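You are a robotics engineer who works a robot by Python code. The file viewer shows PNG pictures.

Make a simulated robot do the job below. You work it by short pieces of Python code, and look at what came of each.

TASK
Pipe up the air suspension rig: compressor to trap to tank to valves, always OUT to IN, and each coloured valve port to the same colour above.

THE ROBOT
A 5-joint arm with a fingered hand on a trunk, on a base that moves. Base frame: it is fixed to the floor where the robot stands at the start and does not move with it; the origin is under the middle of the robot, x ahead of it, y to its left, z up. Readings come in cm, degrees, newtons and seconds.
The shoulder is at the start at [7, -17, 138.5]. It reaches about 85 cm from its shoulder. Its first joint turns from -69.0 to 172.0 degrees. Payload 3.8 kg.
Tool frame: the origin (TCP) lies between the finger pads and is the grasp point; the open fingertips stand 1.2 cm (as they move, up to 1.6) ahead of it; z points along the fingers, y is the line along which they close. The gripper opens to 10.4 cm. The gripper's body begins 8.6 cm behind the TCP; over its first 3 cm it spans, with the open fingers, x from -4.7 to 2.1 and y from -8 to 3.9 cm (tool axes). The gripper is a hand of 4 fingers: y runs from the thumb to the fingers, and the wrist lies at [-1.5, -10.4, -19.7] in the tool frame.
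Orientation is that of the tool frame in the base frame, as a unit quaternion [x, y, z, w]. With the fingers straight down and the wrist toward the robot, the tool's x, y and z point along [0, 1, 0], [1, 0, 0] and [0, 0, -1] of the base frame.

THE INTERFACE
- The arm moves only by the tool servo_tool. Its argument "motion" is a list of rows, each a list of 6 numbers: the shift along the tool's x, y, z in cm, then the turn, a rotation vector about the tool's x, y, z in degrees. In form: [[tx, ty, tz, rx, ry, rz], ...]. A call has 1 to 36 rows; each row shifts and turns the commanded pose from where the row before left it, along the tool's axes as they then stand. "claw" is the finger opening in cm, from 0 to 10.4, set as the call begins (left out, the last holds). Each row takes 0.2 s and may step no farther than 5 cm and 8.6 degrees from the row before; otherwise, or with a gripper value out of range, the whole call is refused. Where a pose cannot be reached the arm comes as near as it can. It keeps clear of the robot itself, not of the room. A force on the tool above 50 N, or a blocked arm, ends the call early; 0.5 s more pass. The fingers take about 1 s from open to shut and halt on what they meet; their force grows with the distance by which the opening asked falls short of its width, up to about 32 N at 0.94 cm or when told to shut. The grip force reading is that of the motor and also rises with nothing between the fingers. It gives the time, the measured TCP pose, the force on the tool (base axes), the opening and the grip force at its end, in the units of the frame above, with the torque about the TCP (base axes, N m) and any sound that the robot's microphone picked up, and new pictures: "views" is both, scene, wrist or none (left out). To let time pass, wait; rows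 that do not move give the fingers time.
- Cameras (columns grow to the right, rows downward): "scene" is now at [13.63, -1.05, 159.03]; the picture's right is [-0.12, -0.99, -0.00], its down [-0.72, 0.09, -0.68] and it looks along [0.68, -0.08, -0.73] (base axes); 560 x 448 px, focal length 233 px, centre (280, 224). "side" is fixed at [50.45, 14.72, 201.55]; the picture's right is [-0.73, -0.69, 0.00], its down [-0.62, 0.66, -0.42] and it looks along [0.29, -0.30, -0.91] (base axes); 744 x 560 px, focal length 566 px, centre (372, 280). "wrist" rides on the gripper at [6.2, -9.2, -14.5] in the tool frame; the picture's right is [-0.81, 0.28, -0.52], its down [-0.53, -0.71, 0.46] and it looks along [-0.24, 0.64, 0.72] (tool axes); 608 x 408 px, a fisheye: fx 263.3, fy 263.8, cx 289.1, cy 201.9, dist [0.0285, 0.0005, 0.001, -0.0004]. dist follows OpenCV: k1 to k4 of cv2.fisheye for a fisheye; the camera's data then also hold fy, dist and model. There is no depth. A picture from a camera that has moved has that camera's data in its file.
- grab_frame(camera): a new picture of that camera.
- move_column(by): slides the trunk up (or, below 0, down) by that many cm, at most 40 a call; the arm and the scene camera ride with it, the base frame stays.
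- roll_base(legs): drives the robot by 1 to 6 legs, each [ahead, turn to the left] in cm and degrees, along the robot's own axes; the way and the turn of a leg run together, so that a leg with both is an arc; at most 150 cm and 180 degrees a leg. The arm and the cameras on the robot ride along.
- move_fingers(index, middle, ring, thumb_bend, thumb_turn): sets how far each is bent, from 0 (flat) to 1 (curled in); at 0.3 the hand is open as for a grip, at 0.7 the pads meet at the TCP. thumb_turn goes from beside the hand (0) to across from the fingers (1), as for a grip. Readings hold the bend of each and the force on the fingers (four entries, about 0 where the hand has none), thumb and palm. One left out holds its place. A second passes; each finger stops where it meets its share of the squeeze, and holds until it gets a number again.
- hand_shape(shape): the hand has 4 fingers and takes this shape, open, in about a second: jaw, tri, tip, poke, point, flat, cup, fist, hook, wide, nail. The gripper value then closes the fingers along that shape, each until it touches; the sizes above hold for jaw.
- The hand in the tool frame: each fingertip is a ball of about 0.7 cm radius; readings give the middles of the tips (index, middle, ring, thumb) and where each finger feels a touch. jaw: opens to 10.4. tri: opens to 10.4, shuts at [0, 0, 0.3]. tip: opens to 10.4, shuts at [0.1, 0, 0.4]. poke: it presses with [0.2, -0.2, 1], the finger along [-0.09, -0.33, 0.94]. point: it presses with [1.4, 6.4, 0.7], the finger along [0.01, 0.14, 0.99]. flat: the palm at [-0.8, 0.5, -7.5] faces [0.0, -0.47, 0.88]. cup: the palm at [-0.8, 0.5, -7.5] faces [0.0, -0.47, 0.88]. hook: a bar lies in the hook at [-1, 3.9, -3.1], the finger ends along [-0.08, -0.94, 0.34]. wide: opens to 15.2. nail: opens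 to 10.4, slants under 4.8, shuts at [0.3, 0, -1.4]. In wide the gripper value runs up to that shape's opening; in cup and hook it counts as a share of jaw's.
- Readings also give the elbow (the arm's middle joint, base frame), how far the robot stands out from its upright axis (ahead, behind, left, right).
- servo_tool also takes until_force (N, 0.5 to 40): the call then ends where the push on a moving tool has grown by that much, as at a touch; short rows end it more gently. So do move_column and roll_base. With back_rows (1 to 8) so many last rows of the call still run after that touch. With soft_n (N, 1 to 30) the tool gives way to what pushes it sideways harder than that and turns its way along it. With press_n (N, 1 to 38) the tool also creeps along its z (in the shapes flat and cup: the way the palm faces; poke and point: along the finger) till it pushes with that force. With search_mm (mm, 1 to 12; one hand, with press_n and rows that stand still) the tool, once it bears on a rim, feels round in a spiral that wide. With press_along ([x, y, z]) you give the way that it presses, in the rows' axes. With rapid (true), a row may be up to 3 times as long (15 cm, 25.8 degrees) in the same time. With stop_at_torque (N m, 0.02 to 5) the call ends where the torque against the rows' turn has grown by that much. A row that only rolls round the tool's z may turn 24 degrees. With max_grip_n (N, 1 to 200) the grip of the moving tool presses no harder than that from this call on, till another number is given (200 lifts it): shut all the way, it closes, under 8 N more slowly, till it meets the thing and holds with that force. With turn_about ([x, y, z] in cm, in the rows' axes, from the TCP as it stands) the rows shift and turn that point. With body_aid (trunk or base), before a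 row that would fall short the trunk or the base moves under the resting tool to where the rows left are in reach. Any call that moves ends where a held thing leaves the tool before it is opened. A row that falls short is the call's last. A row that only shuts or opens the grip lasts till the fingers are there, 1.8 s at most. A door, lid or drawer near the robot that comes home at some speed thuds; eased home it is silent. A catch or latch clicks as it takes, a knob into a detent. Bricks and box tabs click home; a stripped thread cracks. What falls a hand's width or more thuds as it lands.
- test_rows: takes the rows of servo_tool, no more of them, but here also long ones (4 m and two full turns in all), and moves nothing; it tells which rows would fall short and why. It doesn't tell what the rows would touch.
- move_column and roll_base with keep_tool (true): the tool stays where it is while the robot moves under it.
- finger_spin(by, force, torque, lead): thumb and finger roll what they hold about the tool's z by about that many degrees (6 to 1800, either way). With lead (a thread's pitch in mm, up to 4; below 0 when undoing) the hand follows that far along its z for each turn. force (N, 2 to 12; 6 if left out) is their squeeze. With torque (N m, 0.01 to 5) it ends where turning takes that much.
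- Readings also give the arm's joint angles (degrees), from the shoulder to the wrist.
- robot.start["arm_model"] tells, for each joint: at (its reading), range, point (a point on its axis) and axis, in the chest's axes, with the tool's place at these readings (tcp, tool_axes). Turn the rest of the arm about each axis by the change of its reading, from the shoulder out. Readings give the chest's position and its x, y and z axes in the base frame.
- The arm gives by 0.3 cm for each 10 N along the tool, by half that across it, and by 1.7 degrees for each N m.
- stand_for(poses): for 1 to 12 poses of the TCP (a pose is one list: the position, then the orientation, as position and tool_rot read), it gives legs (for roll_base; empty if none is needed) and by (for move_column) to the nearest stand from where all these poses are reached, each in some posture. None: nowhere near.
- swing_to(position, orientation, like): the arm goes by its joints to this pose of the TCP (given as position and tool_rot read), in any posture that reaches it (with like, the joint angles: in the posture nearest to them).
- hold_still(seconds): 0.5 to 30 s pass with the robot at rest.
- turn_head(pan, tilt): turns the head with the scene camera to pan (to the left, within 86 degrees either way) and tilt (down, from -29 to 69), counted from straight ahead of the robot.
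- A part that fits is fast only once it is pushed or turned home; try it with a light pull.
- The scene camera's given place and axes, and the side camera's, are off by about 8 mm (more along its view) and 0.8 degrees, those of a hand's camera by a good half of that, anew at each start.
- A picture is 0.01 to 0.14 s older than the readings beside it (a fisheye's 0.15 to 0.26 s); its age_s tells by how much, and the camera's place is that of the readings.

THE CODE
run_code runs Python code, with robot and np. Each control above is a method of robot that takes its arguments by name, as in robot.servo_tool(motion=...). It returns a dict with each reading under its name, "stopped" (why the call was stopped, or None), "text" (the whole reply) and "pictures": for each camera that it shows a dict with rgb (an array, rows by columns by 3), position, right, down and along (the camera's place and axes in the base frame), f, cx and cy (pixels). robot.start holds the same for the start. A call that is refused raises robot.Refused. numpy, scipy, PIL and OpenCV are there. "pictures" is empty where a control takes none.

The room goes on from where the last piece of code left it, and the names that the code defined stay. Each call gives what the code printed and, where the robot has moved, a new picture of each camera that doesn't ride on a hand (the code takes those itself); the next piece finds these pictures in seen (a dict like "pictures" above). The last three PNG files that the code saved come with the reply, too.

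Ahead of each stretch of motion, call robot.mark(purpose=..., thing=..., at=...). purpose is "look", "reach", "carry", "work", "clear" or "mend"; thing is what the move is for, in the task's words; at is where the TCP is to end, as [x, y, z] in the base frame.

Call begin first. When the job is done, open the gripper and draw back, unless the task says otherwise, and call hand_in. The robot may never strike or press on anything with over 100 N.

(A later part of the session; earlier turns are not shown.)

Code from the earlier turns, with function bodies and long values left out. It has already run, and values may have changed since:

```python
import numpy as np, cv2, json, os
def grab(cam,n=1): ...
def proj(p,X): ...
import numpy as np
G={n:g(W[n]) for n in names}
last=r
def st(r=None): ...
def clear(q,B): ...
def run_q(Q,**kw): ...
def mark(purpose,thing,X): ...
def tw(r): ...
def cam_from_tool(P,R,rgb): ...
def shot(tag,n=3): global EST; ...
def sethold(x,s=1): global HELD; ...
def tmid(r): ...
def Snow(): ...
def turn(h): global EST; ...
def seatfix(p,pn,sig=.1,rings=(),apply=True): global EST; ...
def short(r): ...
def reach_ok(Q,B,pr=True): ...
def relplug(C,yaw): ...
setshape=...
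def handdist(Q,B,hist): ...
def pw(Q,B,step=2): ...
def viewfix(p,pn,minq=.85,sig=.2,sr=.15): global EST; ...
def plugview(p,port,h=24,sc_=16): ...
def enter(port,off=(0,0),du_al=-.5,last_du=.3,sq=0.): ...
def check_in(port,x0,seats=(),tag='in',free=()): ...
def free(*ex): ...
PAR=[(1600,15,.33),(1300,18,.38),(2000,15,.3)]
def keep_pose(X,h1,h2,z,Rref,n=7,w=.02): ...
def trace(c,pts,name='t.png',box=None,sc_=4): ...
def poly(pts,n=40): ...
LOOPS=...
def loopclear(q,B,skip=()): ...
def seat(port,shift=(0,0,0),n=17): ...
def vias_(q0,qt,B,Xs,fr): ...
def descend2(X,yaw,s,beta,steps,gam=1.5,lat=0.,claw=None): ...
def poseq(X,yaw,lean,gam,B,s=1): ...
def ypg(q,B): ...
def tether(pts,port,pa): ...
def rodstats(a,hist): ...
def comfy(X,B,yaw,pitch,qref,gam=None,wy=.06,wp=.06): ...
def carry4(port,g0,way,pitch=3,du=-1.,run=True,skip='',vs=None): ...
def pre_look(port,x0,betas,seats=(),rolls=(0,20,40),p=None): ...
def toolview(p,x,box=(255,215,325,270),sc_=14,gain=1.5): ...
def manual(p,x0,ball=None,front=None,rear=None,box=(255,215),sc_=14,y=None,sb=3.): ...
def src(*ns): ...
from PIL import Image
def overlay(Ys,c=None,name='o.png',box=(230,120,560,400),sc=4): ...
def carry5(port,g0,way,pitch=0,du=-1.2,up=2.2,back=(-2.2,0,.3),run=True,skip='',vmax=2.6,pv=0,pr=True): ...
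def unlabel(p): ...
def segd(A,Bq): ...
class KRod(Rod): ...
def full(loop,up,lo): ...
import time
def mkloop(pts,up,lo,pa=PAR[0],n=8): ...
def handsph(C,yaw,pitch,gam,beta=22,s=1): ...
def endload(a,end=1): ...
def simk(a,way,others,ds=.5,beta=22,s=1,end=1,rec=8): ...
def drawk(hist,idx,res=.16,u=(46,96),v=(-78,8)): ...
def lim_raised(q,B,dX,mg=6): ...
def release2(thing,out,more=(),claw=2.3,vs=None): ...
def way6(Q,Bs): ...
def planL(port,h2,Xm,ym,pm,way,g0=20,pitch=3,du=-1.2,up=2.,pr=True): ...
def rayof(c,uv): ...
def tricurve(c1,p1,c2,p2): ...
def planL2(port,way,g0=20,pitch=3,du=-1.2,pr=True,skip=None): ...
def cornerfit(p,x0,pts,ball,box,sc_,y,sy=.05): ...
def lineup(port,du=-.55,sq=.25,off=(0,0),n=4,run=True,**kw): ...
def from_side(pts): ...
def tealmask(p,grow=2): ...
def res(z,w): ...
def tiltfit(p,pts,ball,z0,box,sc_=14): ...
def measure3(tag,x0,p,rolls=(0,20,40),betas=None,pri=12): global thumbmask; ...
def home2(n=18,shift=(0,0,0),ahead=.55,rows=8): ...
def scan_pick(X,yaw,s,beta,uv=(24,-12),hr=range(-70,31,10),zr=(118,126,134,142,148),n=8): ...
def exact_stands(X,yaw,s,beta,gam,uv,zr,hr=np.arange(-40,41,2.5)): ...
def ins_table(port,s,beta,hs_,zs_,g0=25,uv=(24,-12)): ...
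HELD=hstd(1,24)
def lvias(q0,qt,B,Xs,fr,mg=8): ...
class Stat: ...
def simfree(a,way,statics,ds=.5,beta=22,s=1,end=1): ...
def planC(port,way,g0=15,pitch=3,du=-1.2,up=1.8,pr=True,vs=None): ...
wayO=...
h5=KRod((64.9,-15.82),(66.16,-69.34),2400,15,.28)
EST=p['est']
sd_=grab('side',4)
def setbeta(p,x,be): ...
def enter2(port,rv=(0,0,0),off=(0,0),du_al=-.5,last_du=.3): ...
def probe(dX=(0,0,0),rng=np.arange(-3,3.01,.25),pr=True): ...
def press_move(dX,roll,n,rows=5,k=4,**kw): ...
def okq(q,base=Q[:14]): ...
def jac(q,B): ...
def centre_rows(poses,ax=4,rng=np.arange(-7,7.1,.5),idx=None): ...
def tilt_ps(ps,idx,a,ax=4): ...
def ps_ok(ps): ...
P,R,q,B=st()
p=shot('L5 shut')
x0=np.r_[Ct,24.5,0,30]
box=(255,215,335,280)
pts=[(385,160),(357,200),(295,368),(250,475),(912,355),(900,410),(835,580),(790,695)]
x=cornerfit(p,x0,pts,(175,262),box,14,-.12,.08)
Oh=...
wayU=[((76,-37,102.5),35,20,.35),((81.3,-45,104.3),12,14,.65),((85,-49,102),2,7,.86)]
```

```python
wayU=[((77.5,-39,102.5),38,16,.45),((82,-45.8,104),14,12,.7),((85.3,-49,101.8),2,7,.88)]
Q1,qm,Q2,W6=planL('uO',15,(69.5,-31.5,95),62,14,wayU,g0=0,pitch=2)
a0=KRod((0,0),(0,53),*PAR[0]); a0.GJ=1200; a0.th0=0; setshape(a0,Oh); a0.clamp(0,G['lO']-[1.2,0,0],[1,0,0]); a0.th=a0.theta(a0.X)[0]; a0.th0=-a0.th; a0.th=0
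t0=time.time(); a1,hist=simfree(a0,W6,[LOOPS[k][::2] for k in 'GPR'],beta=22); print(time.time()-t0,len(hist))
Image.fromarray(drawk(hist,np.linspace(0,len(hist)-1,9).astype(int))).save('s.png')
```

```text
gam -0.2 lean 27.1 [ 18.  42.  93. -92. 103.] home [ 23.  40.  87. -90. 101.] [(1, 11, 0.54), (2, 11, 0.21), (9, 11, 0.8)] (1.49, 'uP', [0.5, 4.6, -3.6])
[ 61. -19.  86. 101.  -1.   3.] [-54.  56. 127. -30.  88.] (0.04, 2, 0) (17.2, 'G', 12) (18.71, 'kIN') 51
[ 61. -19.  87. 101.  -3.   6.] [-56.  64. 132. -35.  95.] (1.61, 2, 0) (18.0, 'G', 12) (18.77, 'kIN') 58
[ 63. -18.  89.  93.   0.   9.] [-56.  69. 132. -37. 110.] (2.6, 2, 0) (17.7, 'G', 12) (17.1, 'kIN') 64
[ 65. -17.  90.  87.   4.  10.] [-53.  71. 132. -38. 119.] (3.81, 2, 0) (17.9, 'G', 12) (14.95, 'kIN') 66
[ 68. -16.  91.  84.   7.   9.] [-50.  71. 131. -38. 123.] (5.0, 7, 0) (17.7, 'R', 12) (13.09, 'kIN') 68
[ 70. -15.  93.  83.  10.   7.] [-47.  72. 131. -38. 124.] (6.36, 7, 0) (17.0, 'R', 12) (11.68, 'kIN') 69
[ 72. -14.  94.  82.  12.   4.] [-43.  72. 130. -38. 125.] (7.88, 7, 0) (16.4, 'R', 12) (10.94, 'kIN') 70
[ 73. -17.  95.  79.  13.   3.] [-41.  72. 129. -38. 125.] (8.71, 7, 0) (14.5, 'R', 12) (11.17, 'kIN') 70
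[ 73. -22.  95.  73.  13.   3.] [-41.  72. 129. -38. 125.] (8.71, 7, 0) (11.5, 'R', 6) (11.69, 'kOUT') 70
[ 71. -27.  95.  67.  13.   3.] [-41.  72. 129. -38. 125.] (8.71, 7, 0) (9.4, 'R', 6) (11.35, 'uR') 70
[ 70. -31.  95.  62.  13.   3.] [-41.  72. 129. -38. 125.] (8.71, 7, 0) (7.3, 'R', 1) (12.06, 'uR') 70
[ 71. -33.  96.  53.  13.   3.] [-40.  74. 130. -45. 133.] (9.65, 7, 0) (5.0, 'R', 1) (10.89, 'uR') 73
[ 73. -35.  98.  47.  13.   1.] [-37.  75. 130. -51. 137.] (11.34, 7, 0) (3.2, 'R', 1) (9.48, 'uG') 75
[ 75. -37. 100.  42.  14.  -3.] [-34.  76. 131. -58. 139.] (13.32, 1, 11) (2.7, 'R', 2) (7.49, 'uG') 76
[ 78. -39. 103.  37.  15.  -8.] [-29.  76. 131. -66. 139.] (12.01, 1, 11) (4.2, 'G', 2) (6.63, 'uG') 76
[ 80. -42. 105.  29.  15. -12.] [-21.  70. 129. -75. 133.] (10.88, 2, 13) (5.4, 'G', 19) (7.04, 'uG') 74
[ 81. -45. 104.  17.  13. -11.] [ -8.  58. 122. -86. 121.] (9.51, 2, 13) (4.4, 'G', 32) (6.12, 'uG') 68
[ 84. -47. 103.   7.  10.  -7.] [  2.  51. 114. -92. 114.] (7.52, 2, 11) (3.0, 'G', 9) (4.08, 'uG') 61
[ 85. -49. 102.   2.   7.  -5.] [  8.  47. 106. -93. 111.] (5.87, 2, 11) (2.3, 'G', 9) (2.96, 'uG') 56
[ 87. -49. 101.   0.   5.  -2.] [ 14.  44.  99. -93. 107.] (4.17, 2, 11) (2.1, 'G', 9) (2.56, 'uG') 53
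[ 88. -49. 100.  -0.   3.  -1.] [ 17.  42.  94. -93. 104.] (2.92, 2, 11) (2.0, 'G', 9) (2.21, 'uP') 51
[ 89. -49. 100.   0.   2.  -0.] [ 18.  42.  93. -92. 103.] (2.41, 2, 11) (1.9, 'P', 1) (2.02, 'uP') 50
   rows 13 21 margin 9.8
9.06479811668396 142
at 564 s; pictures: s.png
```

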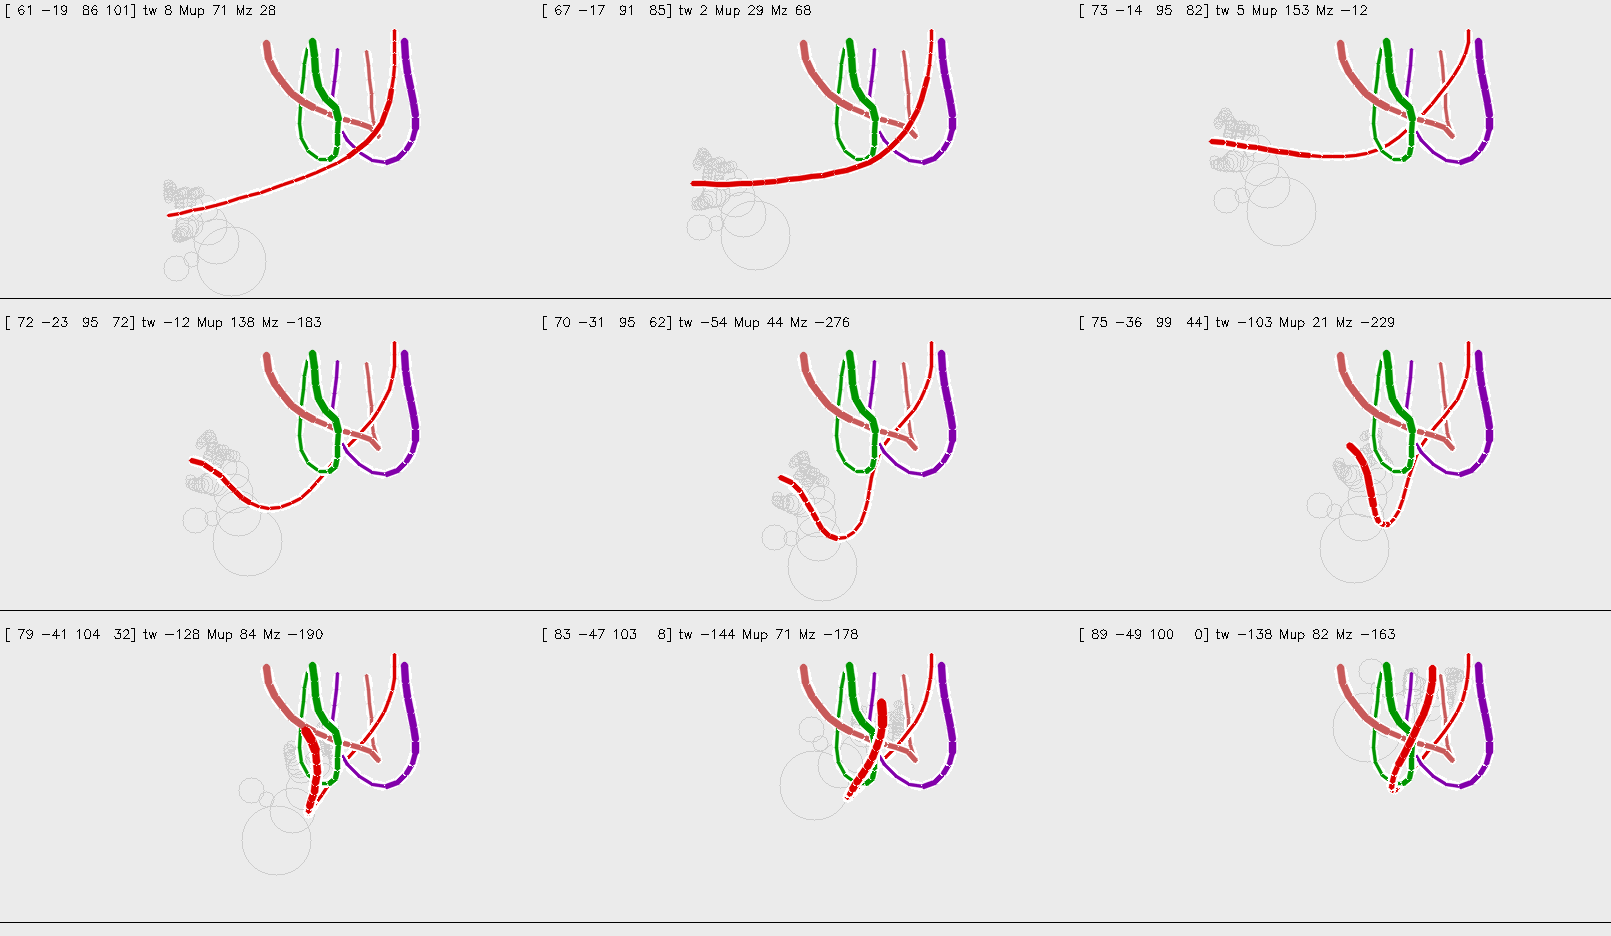

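```python
wayU=[((72,-39.5,101.5),40,18,.35),((80.5,-46,104),14,13,.68),((85.3,-49,101.8),2,7,.88)]
Q1,qm,Q2,W6=planL('uO',19,(64,-35,96),60,16,wayU,g0=0,pitch=2)
t0=time.time(); a1,hist=simfree(a0,W6,[LOOPS[k][::2] for k in 'GPR'],beta=22); print(time.time()-t0,len(hist))
Image.fromarray(drawk(hist,np.linspace(0,len(hist)-1,9).astype(int))).save('s.png')
```

```text
gam -5.1 lean 27.1 [ 12.  47.  94. -93. 109.] home [ 17.  46.  89. -90. 106.] [(1, 11, 0.56), (2, 11, 0.22), (9, 11, 0.79)] (1.87, 'uP', [0.5, 4.6, -3.6])
[ 61. -19.  86. 101.  -1.   3.] [-54.  56. 127. -30.  88.] (0.04, 2, 0) (17.2, 'G', 12) (18.71, 'kIN') 51
[ 61. -19.  87. 101.  -3.   6.] [-56.  64. 132. -35.  95.] (1.56, 2, 0) (18.0, 'G', 12) (18.8, 'kIN') 58
[ 63. -19.  90.  95.  -6.   8.] [-56.  73. 136. -46. 109.] (3.76, 2, 0) (18.6, 'G', 6) (17.49, 'kIN') 68
[ 65. -19.  92.  86.  -8.   8.] [-56.  81. 141. -56. 123.] (5.97, 2, 0) (18.5, 'G', 7) (16.61, 'kIN') 76
[ 67. -20.  94.  76.  -8.   6.] [-56.  86. 143. -66. 135.] (7.95, 2, 0) (17.1, 'R', 6) (15.74, 'kOUT') 81
[ 68. -21.  95.  66.  -7.   2.] [-56.  88. 145. -74. 145.] (9.47, 2, 0) (15.6, 'R', 6) (15.27, 'kOUT') 83
[ 69. -24.  96.  58.  -6.   1.] [-55.  88. 145. -78. 149.] (10.06, 2, 0) (13.1, 'R', 1) (14.62, 'uR') 83
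[ 68. -28.  96.  54.  -6.   1.] [-55.  88. 145. -78. 149.] (10.06, 2, 0) (11.2, 'R', 1) (14.42, 'uR') 83
[ 66. -31.  96.  49.  -6.   1.] [-55.  88. 145. -78. 149.] (10.06, 2, 0) (10.3, 'R', 1) (15.65, 'uR') 83
[ 64. -35.  96.  44.  -6.   1.] [-55.  88. 145. -78. 149.] (10.06, 2, 0) (9.1, 'G', 1) (18.05, 'uR') 83
[ 66. -36.  97.  38.  -3.  -2.] [-55.  91. 144. -82. 156.] (11.45, 9, 0) (8.2, 'G', 1) (16.48, 'uG') 86
[ 68. -38.  99.  33.   1.  -6.] [-52.  92. 143. -86. 160.] (12.82, 9, 0) (7.5, 'G', 2) (14.59, 'uG') 88
[ 71. -39. 101.  29.   5. -10.] [-48.  92. 141. -88. 162.] (14.65, 9, 0) (6.9, 'R', 2) (12.47, 'uG') 89
[ 75. -41. 103.  25.   9. -14.] [-41.  89. 137. -89. 159.] (15.48, 2, 11) (6.2, 'G', 22) (10.12, 'uG') 88
[ 78. -44. 104.  20.  12. -15.] [-31.  80. 131. -90. 149.] (13.05, 2, 11) (5.7, 'G', 19) (8.64, 'uG') 80
[ 81. -46. 104.  14.  13. -15.] [-19.  69. 124. -90. 137.] (10.46, 2, 13) (4.2, 'G', 34) (6.61, 'uG') 74
[ 83. -48. 103.   7.  11. -13.] [ -9.  61. 116. -93. 127.] (8.25, 2, 11) (2.9, 'G', 9) (4.49, 'uG') 71
[ 85. -49. 102.   2.   7. -10.] [  1.  54. 108. -94. 119.] (6.04, 2, 11) (2.1, 'G', 9) (2.86, 'uG') 64
[ 87. -49. 101.   1.   5.  -7.] [  7.  50. 101. -94. 113.] (4.21, 2, 11) (1.8, 'G', 9) (2.29, 'uG') 60
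[ 88. -49. 100.   0.   3.  -6.] [ 11.  48.  96. -93. 110.] (2.92, 2, 11) (1.8, 'G', 9) (2.33, 'uG') 57
[ 89. -49. 100.   0.   2.  -5.] [ 12.  47.  94. -93. 109.] (2.42, 2, 11) (1.9, 'G', 9) (2.38, 'uG') 56
   rows 11 21 margin -0.6
10.74544382095337 129
at 564 s; pictures: s.png
```

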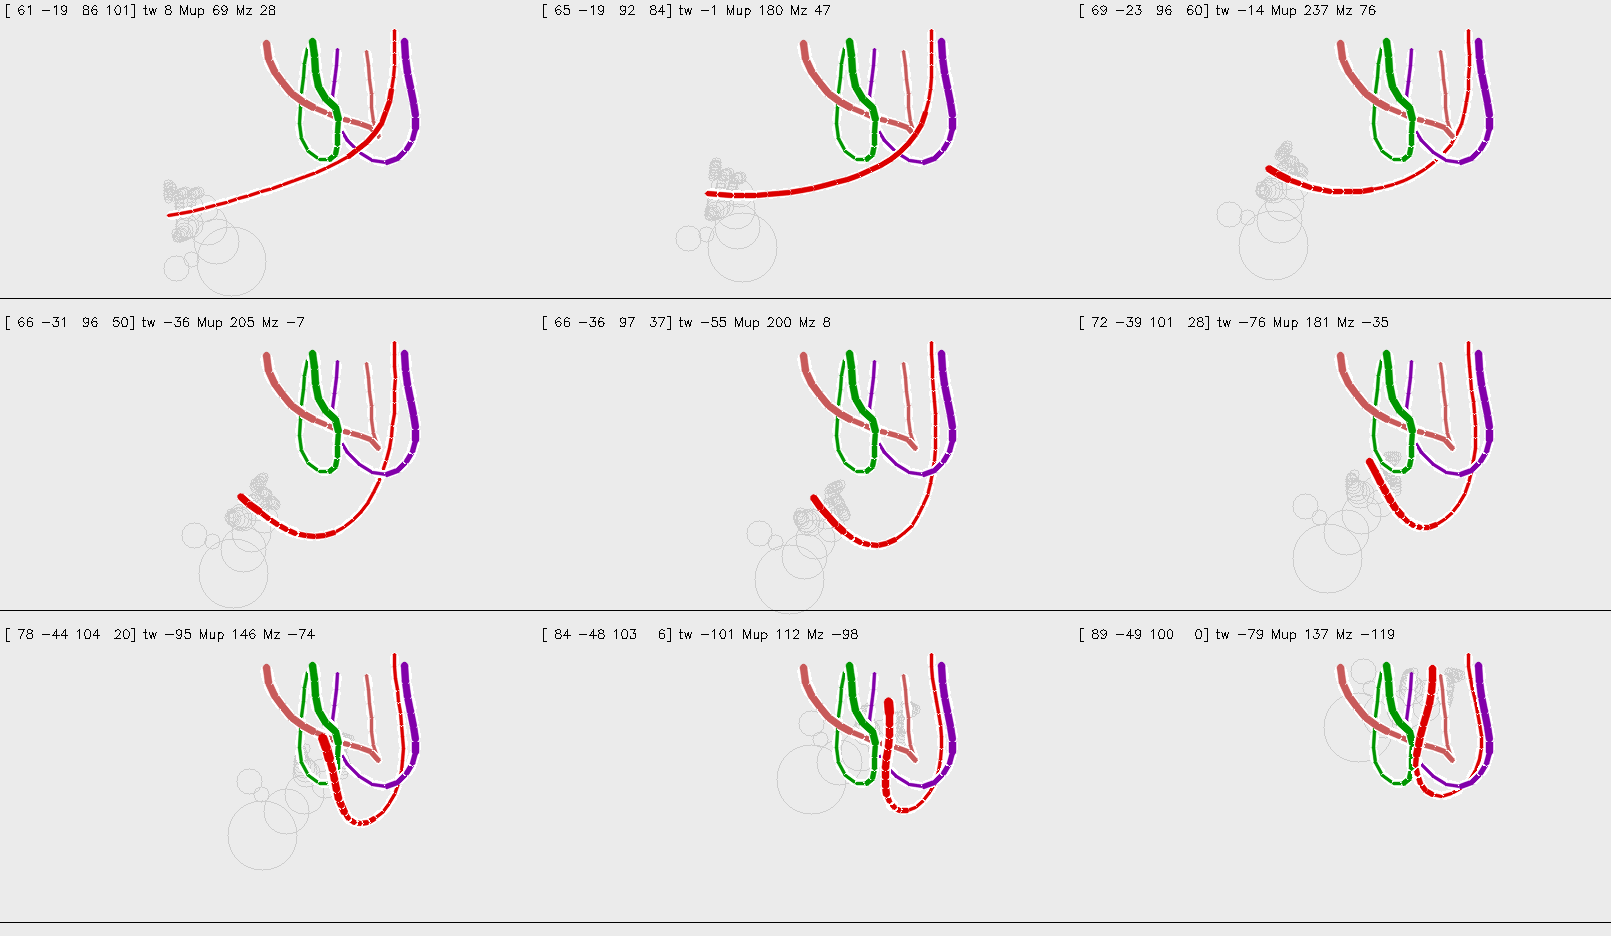

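```python
wayU=[((72.5,-37,97.5),42,16,.3),((78.5,-43,103),22,14,.58),((82.8,-47.6,103.3),7,10,.78),((85.8,-49.2,101.4),1,6,.9)]
Q1,qm,Q2,W6=planL('uO',19,(65.5,-33,91.5),66,10,wayU,g0=0,pitch=2)
t0=time.time(); a1,hist=simfree(a0,W6,[LOOPS[k][::2] for k in 'GPR'],beta=22); print(time.time()-t0,len(hist))
Image.fromarray(drawk(hist,np.linspace(0,len(hist)-1,9).astype(int))).save('s.png'); print(reach_ok(Q1,B))
```

```text
gam -5.1 lean 27.1 [ 12.  47.  94. -93. 109.] home [ 17.  46.  89. -90. 106.] [(1, 11, 0.56), (2, 11, 0.22), (9, 11, 0.79)] (1.87, 'uP', [0.5, 4.6, -3.6])
[ 61. -19.  86. 101.  -1.   3.] [-54.  56. 127. -30.  88.] (0.04, 2, 0) (17.2, 'G', 12) (18.71, 'kIN') 51
[ 61. -19.  87. 101.  -3.   6.] [-56.  63. 132. -35.  94.] (1.56, 2, 0) (18.1, 'G', 12) (18.88, 'kIN') 58
[ 64. -20.  88.  95.  -6.   8.] [-56.  71. 133. -42. 107.] (2.42, 2, 0) (17.0, 'G', 6) (16.86, 'kIN') 66
[ 66. -21.  89.  87.  -7.   8.] [-56.  77. 134. -49. 119.] (3.44, 2, 0) (15.9, 'G', 53) (14.36, 'kOUT') 72
[ 69. -20.  91.  79.  -5.   7.] [-54.  79. 134. -52. 128.] (4.83, 2, 0) (15.4, 'R', 6) (12.45, 'kOUT') 75
[ 69. -22.  91.  73.  -3.   6.] [-52.  80. 134. -53. 132.] (5.59, 2, 0) (13.9, 'R', 6) (12.1, 'kOUT') 76
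[ 68. -26.  91.  69.  -3.   6.] [-52.  80. 134. -53. 132.] (5.59, 2, 0) (11.5, 'G', 7) (13.79, 'kOUT') 76
[ 67. -29.  91.  64.  -3.   6.] [-52.  80. 134. -53. 132.] (5.59, 2, 0) (9.1, 'G', 7) (15.4, 'vIN') 76
[ 66. -33.  91.  59.  -3.   6.] [-52.  80. 134. -53. 132.] (5.59, 2, 0) (7.5, 'G', 7) (16.37, 'vIN') 76
[ 67. -34.  93.  51.  -1.   5.] [-51.  83. 135. -58. 142.] (7.03, 2, 0) (6.9, 'G', 7) (15.26, 'uR') 79
[ 70. -35.  95.  42.   3.   3.] [-49.  85. 135. -64. 151.] (8.96, 2, 0) (5.6, 'R', 1) (13.25, 'uG') 81
[ 72. -37.  97.  35.   6.  -1.] [-46.  86. 135. -70. 156.] (11.44, 7, 0) (4.0, 'R', 26) (10.63, 'uG') 83
[ 75. -39. 100.  30.   9.  -7.] [-41.  84. 134. -77. 154.] (13.88, 9, 0) (3.5, 'R', 2) (8.69, 'uG') 83
[ 78. -42. 102.  24.  12. -11.] [-34.  80. 131. -82. 150.] (12.63, 2, 11) (3.9, 'G', 20) (7.43, 'uG') 80
[ 80. -45. 104.  16.  14. -14.] [-24.  73. 126. -88. 142.] (11.01, 2, 13) (4.5, 'G', 32) (7.0, 'uG') 74
[ 83. -47. 103.   7.  10. -13.] [ -9.  61. 117. -94. 126.] (8.66, 2, 11) (3.0, 'G', 9) (4.73, 'uG') 71
[ 85. -49. 102.   2.   7. -10.] [  0.  54. 108. -95. 119.] (6.17, 2, 11) (2.1, 'G', 9) (2.86, 'uG') 64
[ 87. -49. 101.   0.   4.  -7.] [  7.  50. 101. -94. 114.] (4.36, 2, 11) (1.9, 'G', 9) (2.42, 'uG') 60
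[ 88. -49. 100.  -0.   3.  -6.] [ 11.  48.  96. -93. 110.] (2.95, 2, 11) (1.8, 'G', 9) (2.39, 'uG') 57
[ 89. -49. 100.   0.   2.  -5.] [ 12.  47.  94. -93. 109.] (2.42, 2, 11) (1.9, 'G', 9) (2.38, 'uG') 56
   rows 9 21 margin 9.1
10.16365385055542 128
True
at 564 s; pictures: scene, side, s.png
```

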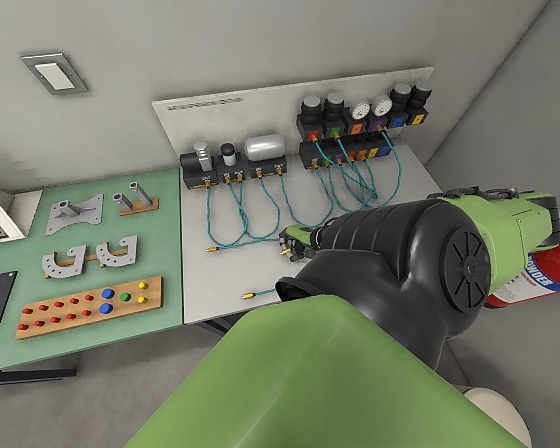

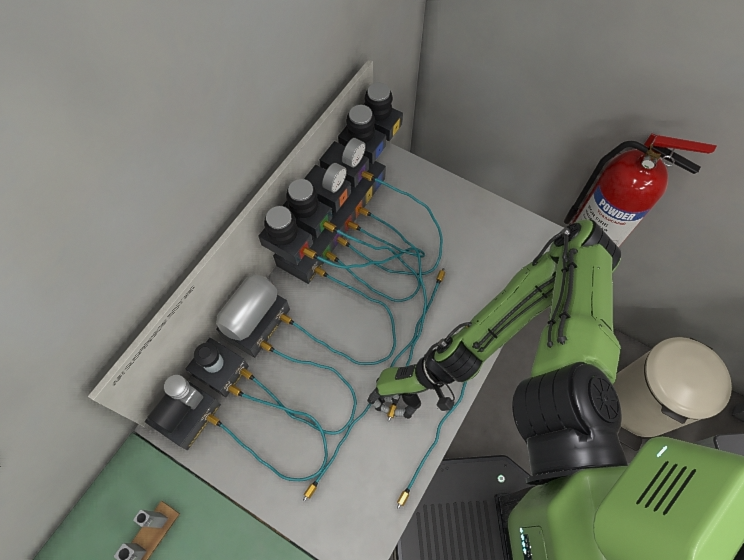

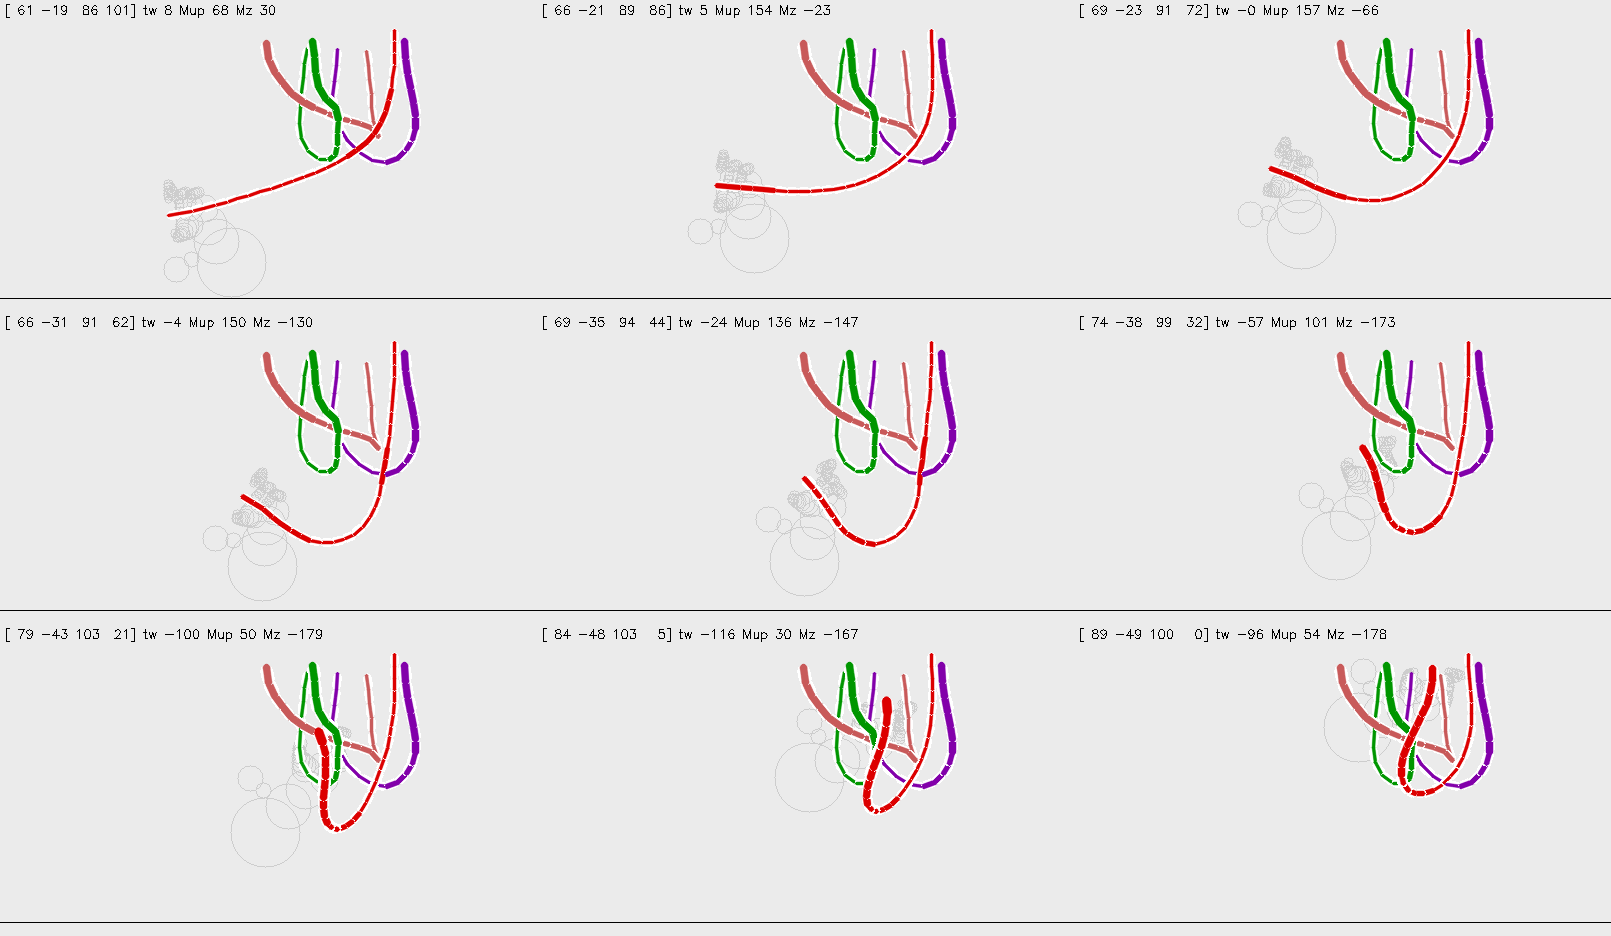

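```python
mark('carry','orange hose plug to the upper orange port',G['uO']+[-3,0,-1])
r=run_q(Q1); tw(r); assert not r['stopped'] and not short(r)
assert r['grasp_force']>11 and r['grip_width']>.45
r=turn(19); tw(r)
p=shot('uO mid'); Image.fromarray(toolview(p,HELD['x'],box,14,gain=1.2)).save('t.png')
```

```text
t=566.2 stop=None P=[ 69.85 -19.76  90.03] q=[-52.2  79.7 133.7 -52.9 131.9] B=[ 24.04 -12.04  35.72 130.69] F=[-0.5  0.  -0.1] w=0.87 gf=14.5 {'touch': [[0.25, 0.63, -1.37], None, None, [0.35, -0.78, -1.36]], "joints allow a turn about the tool's z of": [0.0, 0.0]}
   err [ 0.15 -0.02 -0.01] [ 0.1  -0.12 -0.2 ]
   touch w [array([ 70.55, -20.2 ,  91.31]), None, None, array([ 69.2 , -19.85,  91.5 ])] balls [array([ 70.94, -20.15,  91.52]), array([ 68.74, -19.86,  91.75])] ff [12.5, 0.1, 0.0, 0.0, 12.8, 0.1]
base -16.7 (5.68, 2, 0)
t=567.9 stop=None P=[ 65.5  -32.76  90.05] q=[-52.2  79.6 133.7 -53.  131.8] B=[ 24.02 -12.05  18.76 130.69] F=[ 0.1 -0.   0. ] w=0.87 gf=14.4 {'touch': [[0.34, 0.57, -1.37], None, None, [0.35, -0.78, -1.45]]}
   touch w [array([ 66.04, -33.3 ,  91.37]), None, None, array([ 64.85, -32.7 ,  91.6 ])] balls [array([ 66.44, -33.46,  91.53]), array([ 64.42, -32.54,  91.77])] ff [12.3, 0.1, 0.0, 0.0, 12.6, 0.0]
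at 568 s; pictures: scene, side, t.png
```

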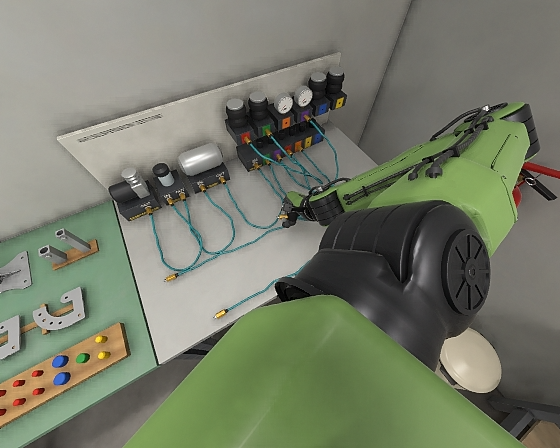

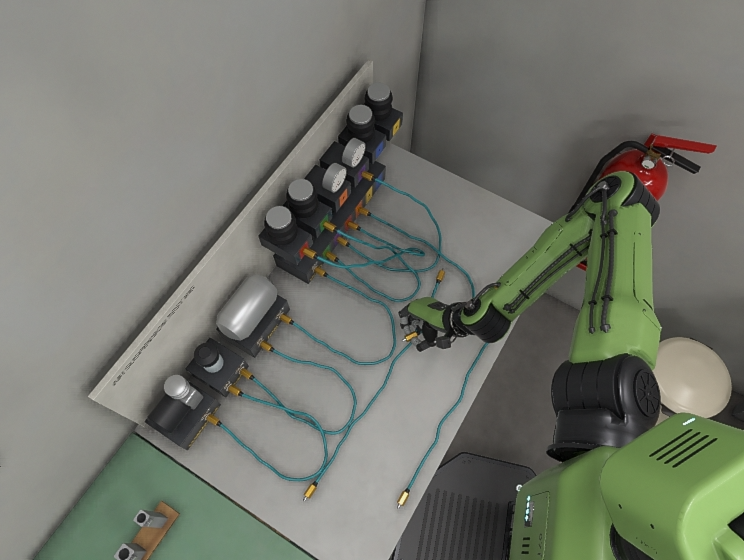

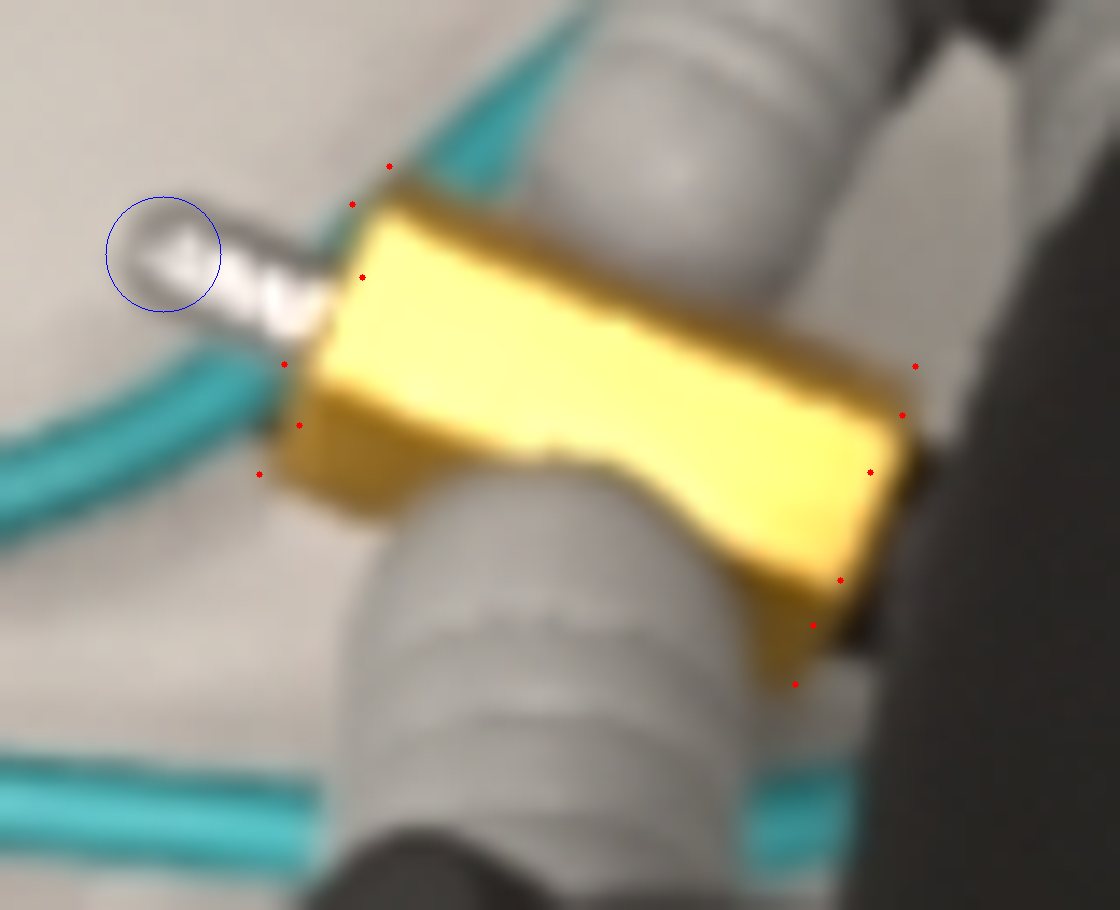

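```python
pts=[(400,168),(375,208),(312,380),(268,482),(918,378),(908,428),(835,602),(788,705)]
x=cornerfit(p,HELD['x'],pts,(182,258),box,14,-.1,.06); sethold(x,1)
Q2,W6=planL2('uO',wayU,g0=0,pitch=2,pr=False); B=st()[3]
assert reach_ok(Q2,B) and min(clear(q,B)[0] for q in Q2)>1
r=run_q(Q2+[Q2[-1]]); tw(r)
p=shot('uO front'); Image.fromarray(toolview(p,HELD['x'],box,14,gain=1.2)).save('t.png'); Image.fromarray(p['rgb']).resize((1216,816)).save('w.png')
```

```text
cornerfit [ 0.26 -0.04 -1.32 22.65  4.09 36.81] cost 5.9 sd [0.03 0.05 0.07 1.73 1.11 2.06]
   gam -4.7 lean 24.6 [ 15.  46.  93. -95. 105.] home [ 20.  45.  87. -92. 103.] [(1, 11, 0.41), (2, 11, 0.15), (9, 11, 0.73)] (1.95, 'uP', [0.5, 4.6, -3.6])
   rows 21 margin 9.3 (2.35, 2, 11)
t=572.6 stop=None P=[ 89.41 -49.51  98.78] q=[ 14.8  46.4  93.1 -94.8 105.1] B=[ 24.06 -12.03  18.76 130.72] F=[ 0.3 -1.1 -0.4] w=0.89 gf=14.4 {'touch': [[0.3, 0.48, -1.41], None, None, [0.21, -0.82, -1.52]], "joints allow a turn about the tool's z of": [30.0, 0.0]}
   err [0.16 0.01 0.17] [ 0.01  0.   -0.06]
   touch w [array([ 89.13, -49.89, 100.22]), None, None, array([ 88.92, -48.6 , 100.18])] balls [array([ 89.25, -50.36, 100.46]), array([ 88.98, -48.16, 100.25])] ff [11.8, 0.0, 0.1, 0.1, 11.8, 0.0]
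at 573 s; pictures: scene, side, t.png, w.png
```

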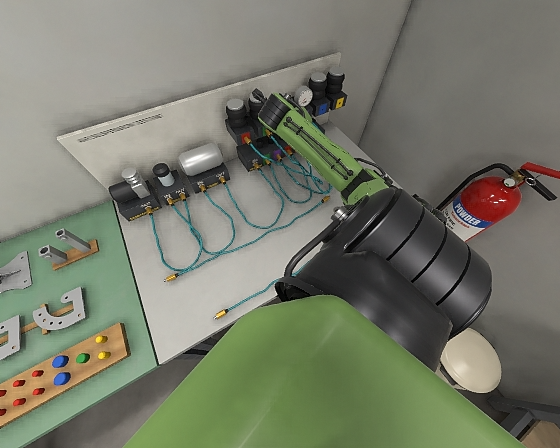

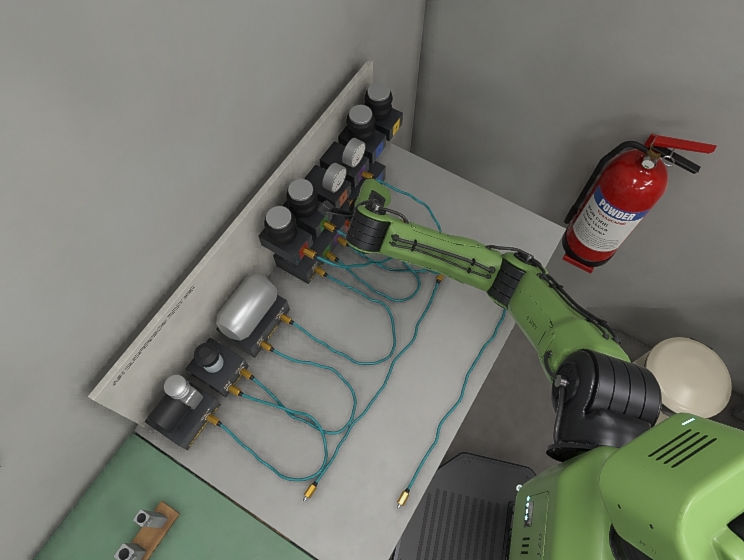

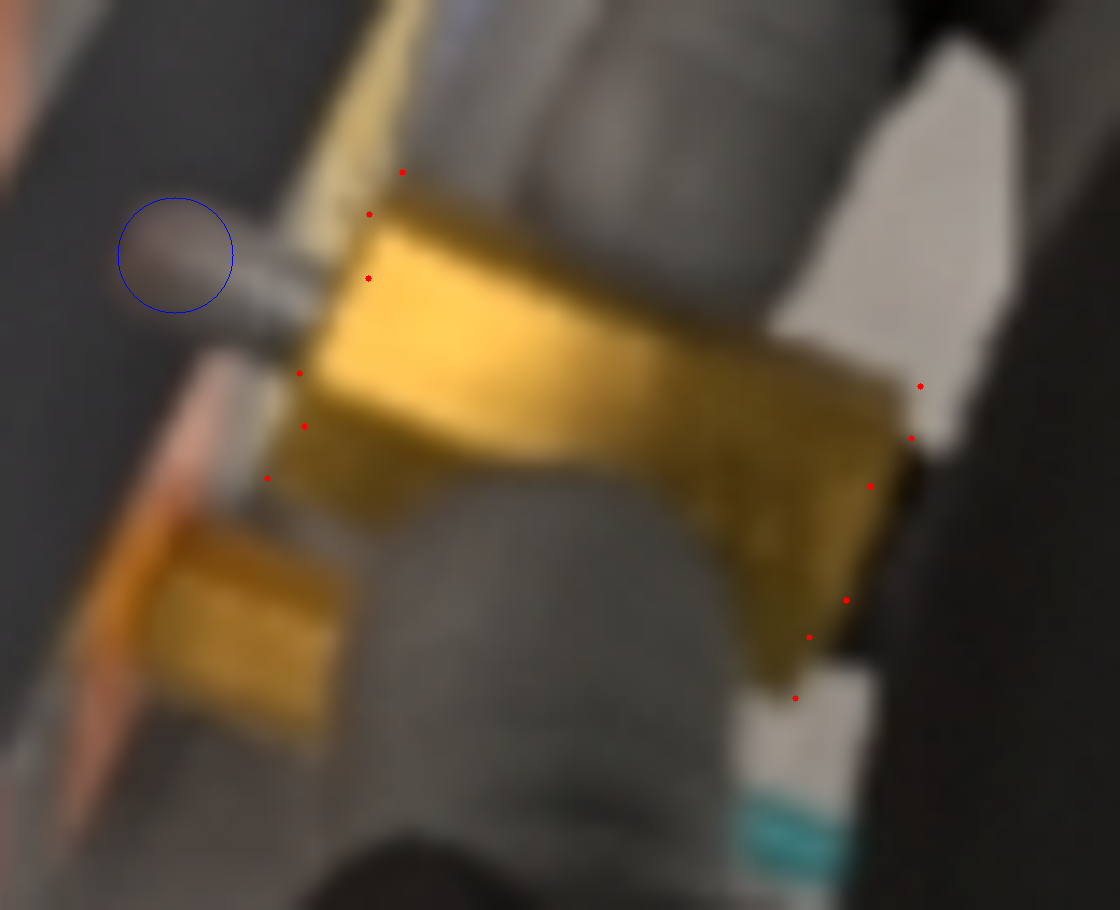

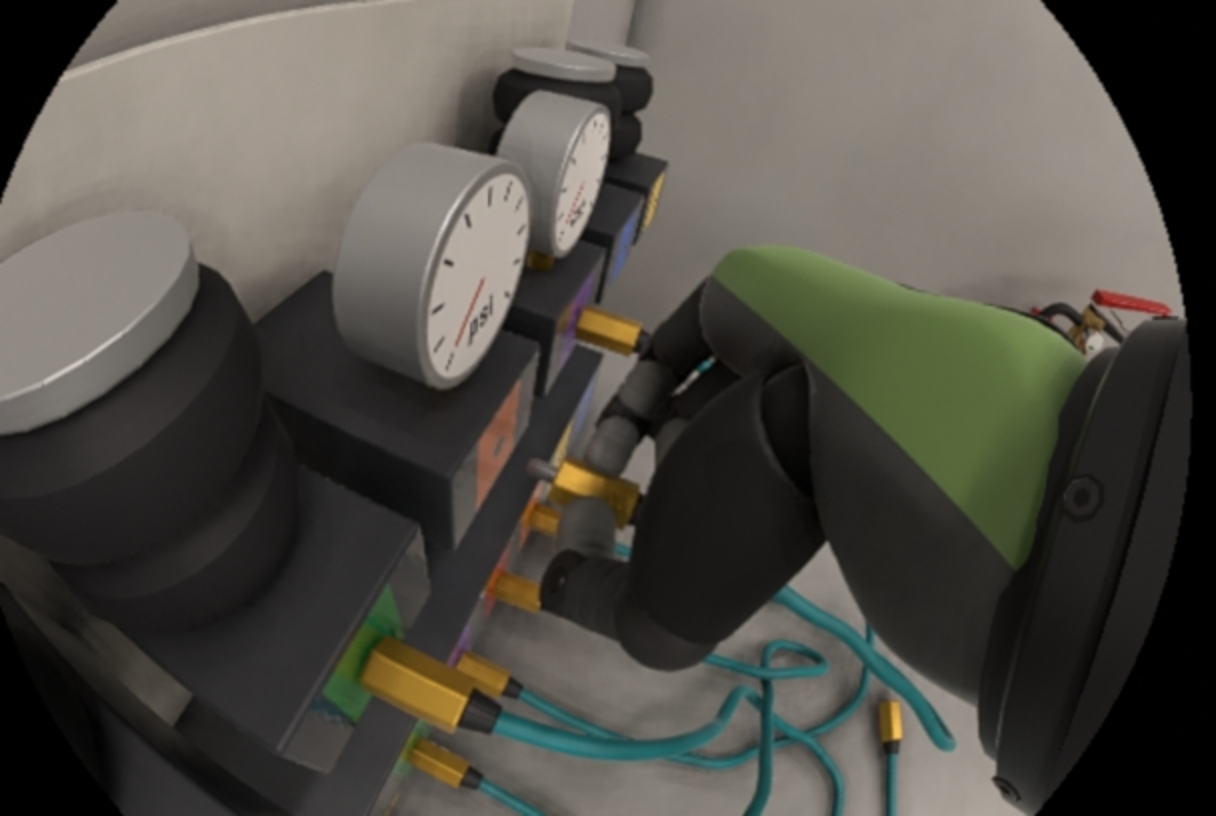

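```python
pts=[(400,170),(372,218),(308,380),(265,482),(912,385),(785,712)]
x=cornerfit(p,HELD['x'],pts,(175,256),box,14,-.12,.05); sethold(x,1)
print(tmid(last),EST[0])
ims=seatfix(unlabel(p),['uG','uP','lR'],rings=['uO'],apply=False)
Image.fromarray(np.hstack(ims)).save('f.png')
c=cam_from_tool(*EST,np.clip(p['rgb']*1.8,0,255).astype(np.uint8)); Image.fromarray(plugview(p,'uO',h=34,sc_=14)).save('t.png'); print(Snow()-G['uO'],EST[1]@HELD['d'])
```

```text
cornerfit [ 0.29 -0.1  -1.37 18.73  2.4  36.81] cost 1.6 sd [0.03 0.04 0.07 1.97 1.27 2.55]
[ 0.26 -0.17 -1.46] [ 89.29 -49.49  98.72]
   seat uG [-0.24 -0.22 -0.01] roll 33 cost 2.59
   seat uP [-0.33 -0.14  0.11] roll 13 cost 1.2
   seat lR [ 0.18 -0.24  0.12] roll 22 cost 1.44
   port uO [249.7 222.9] 0.7 [ 0.   -0.51 -0.32]
   seatfix [ 0.11  0.19 -0.07]
[-1.41  0.16  0.28] [0.99 0.03 0.1 ]
at 573 s; pictures: f.png, t.png
```

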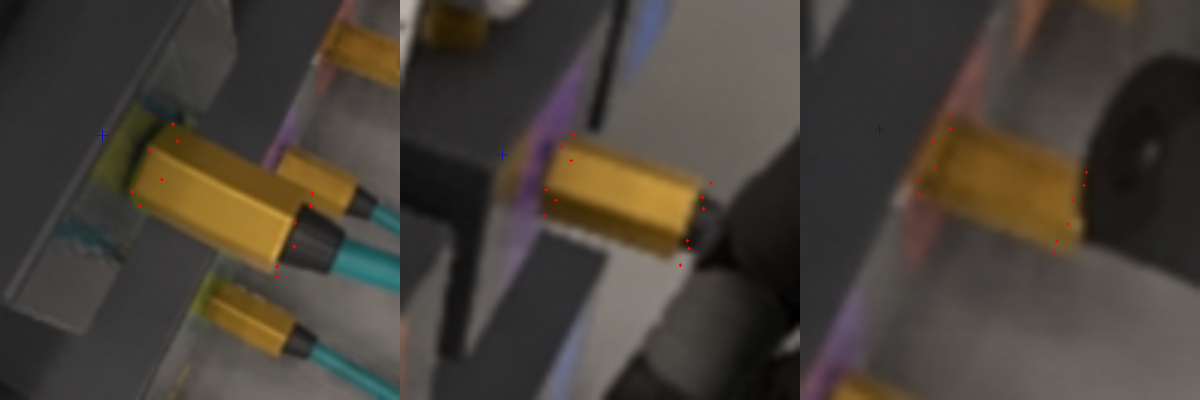

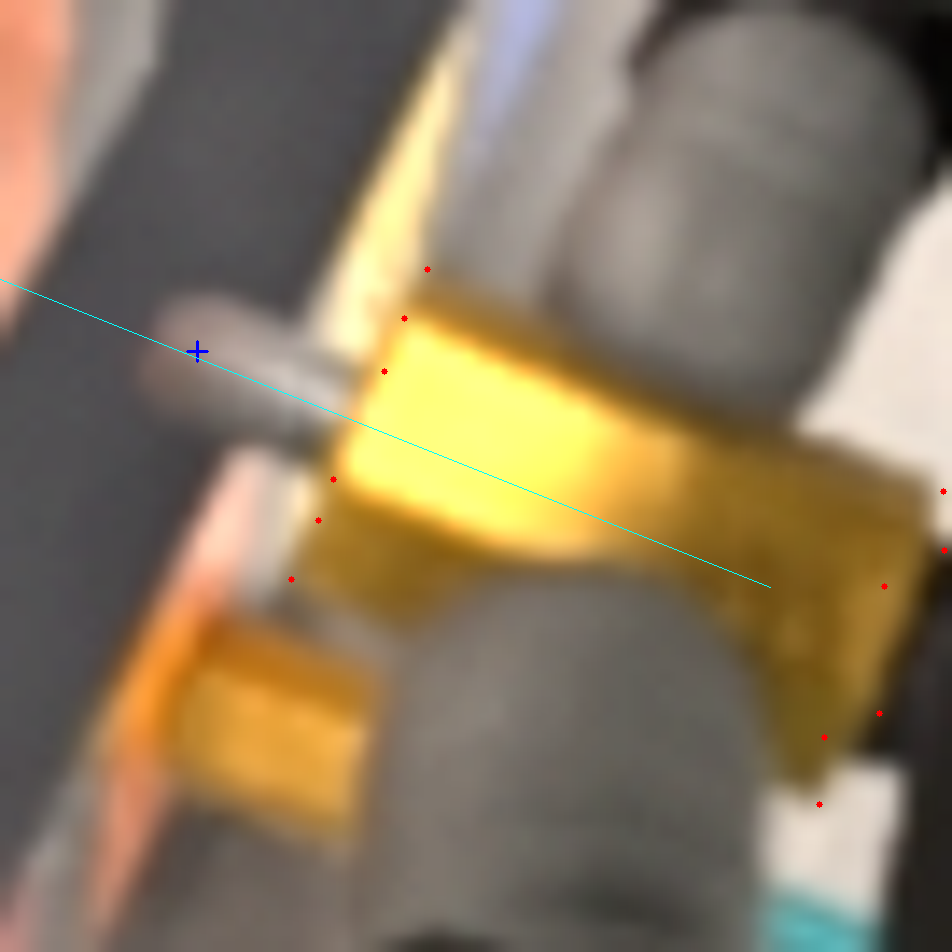

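```python
p2=grab('wrist',10); p2.pop('raw',None)
def portview(p,port,h=36,sc_=14,gain=2.0,off=(0,0)):
    c=cam_from_tool(*EST,np.clip(p['rgb']*gain,0,255).astype(np.uint8)); uv=proj(c,G[port]); u0,v0=int(uv[0])-h+off[0],int(uv[1])-h+off[1]
    im=np.array(Image.fromarray(c['rgb']).crop((u0,v0,u0+2*h,v0+2*h)).resize((2*h*sc_,)*2,Image.BICUBIC)); f=lambda X:tuple(int(round(v)) for v in (proj(c,X)-[u0,v0])*sc_)
    for a in np.linspace(0,6.283,20): cv2.circle(im,f(G[port]+[0,.3*np.cos(a),.3*np.sin(a)]),1,(0,255,255),-1)
    for a in (-1,1):
        for e in (-1,1): cv2.circle(im,f(G[port]+[0,1.6*a,1.6*e]),3,(0,255,255),-1)
    cv2.drawMarker(im,f(Snow()),(0,0,255),cv2.MARKER_CROSS,20,2); cv2.line(im,f(G[port]-[.3,0,0]),f(G[port]-[4,0,0]),(0,255,255),1); return im,(u0,v0)
im,o0=portview(p2,'uO'); Image.fromarray(im).save('t.png'); print(o0,{k:G[k] for k in G if k[0] in 'lu'}); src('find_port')
```

```text
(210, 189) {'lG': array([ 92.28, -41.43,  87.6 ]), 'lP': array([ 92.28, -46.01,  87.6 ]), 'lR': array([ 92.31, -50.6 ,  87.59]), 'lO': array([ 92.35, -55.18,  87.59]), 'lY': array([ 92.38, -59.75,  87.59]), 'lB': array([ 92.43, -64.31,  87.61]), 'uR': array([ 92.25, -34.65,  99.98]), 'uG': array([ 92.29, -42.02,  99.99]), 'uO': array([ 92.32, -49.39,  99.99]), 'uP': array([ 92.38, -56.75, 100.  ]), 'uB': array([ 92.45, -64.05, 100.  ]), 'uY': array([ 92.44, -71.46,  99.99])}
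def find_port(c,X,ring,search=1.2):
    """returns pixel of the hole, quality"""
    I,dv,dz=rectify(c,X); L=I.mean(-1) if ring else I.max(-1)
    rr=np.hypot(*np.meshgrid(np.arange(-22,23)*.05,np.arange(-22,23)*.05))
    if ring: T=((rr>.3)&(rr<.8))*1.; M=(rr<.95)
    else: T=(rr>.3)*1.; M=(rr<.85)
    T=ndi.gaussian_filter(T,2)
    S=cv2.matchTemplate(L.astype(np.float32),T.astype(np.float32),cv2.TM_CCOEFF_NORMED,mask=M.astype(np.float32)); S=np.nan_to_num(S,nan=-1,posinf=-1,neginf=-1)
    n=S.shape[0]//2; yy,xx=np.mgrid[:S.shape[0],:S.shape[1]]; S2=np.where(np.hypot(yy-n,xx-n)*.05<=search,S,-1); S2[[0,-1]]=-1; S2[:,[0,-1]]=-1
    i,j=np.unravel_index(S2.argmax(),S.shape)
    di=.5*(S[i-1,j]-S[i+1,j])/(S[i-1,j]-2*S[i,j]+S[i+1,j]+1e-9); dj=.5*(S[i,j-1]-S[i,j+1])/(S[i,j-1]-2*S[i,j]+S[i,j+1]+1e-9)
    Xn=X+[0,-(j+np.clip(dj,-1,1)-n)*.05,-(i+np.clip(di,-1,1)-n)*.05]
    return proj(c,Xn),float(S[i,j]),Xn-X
at 573 s; pictures: t.png
```

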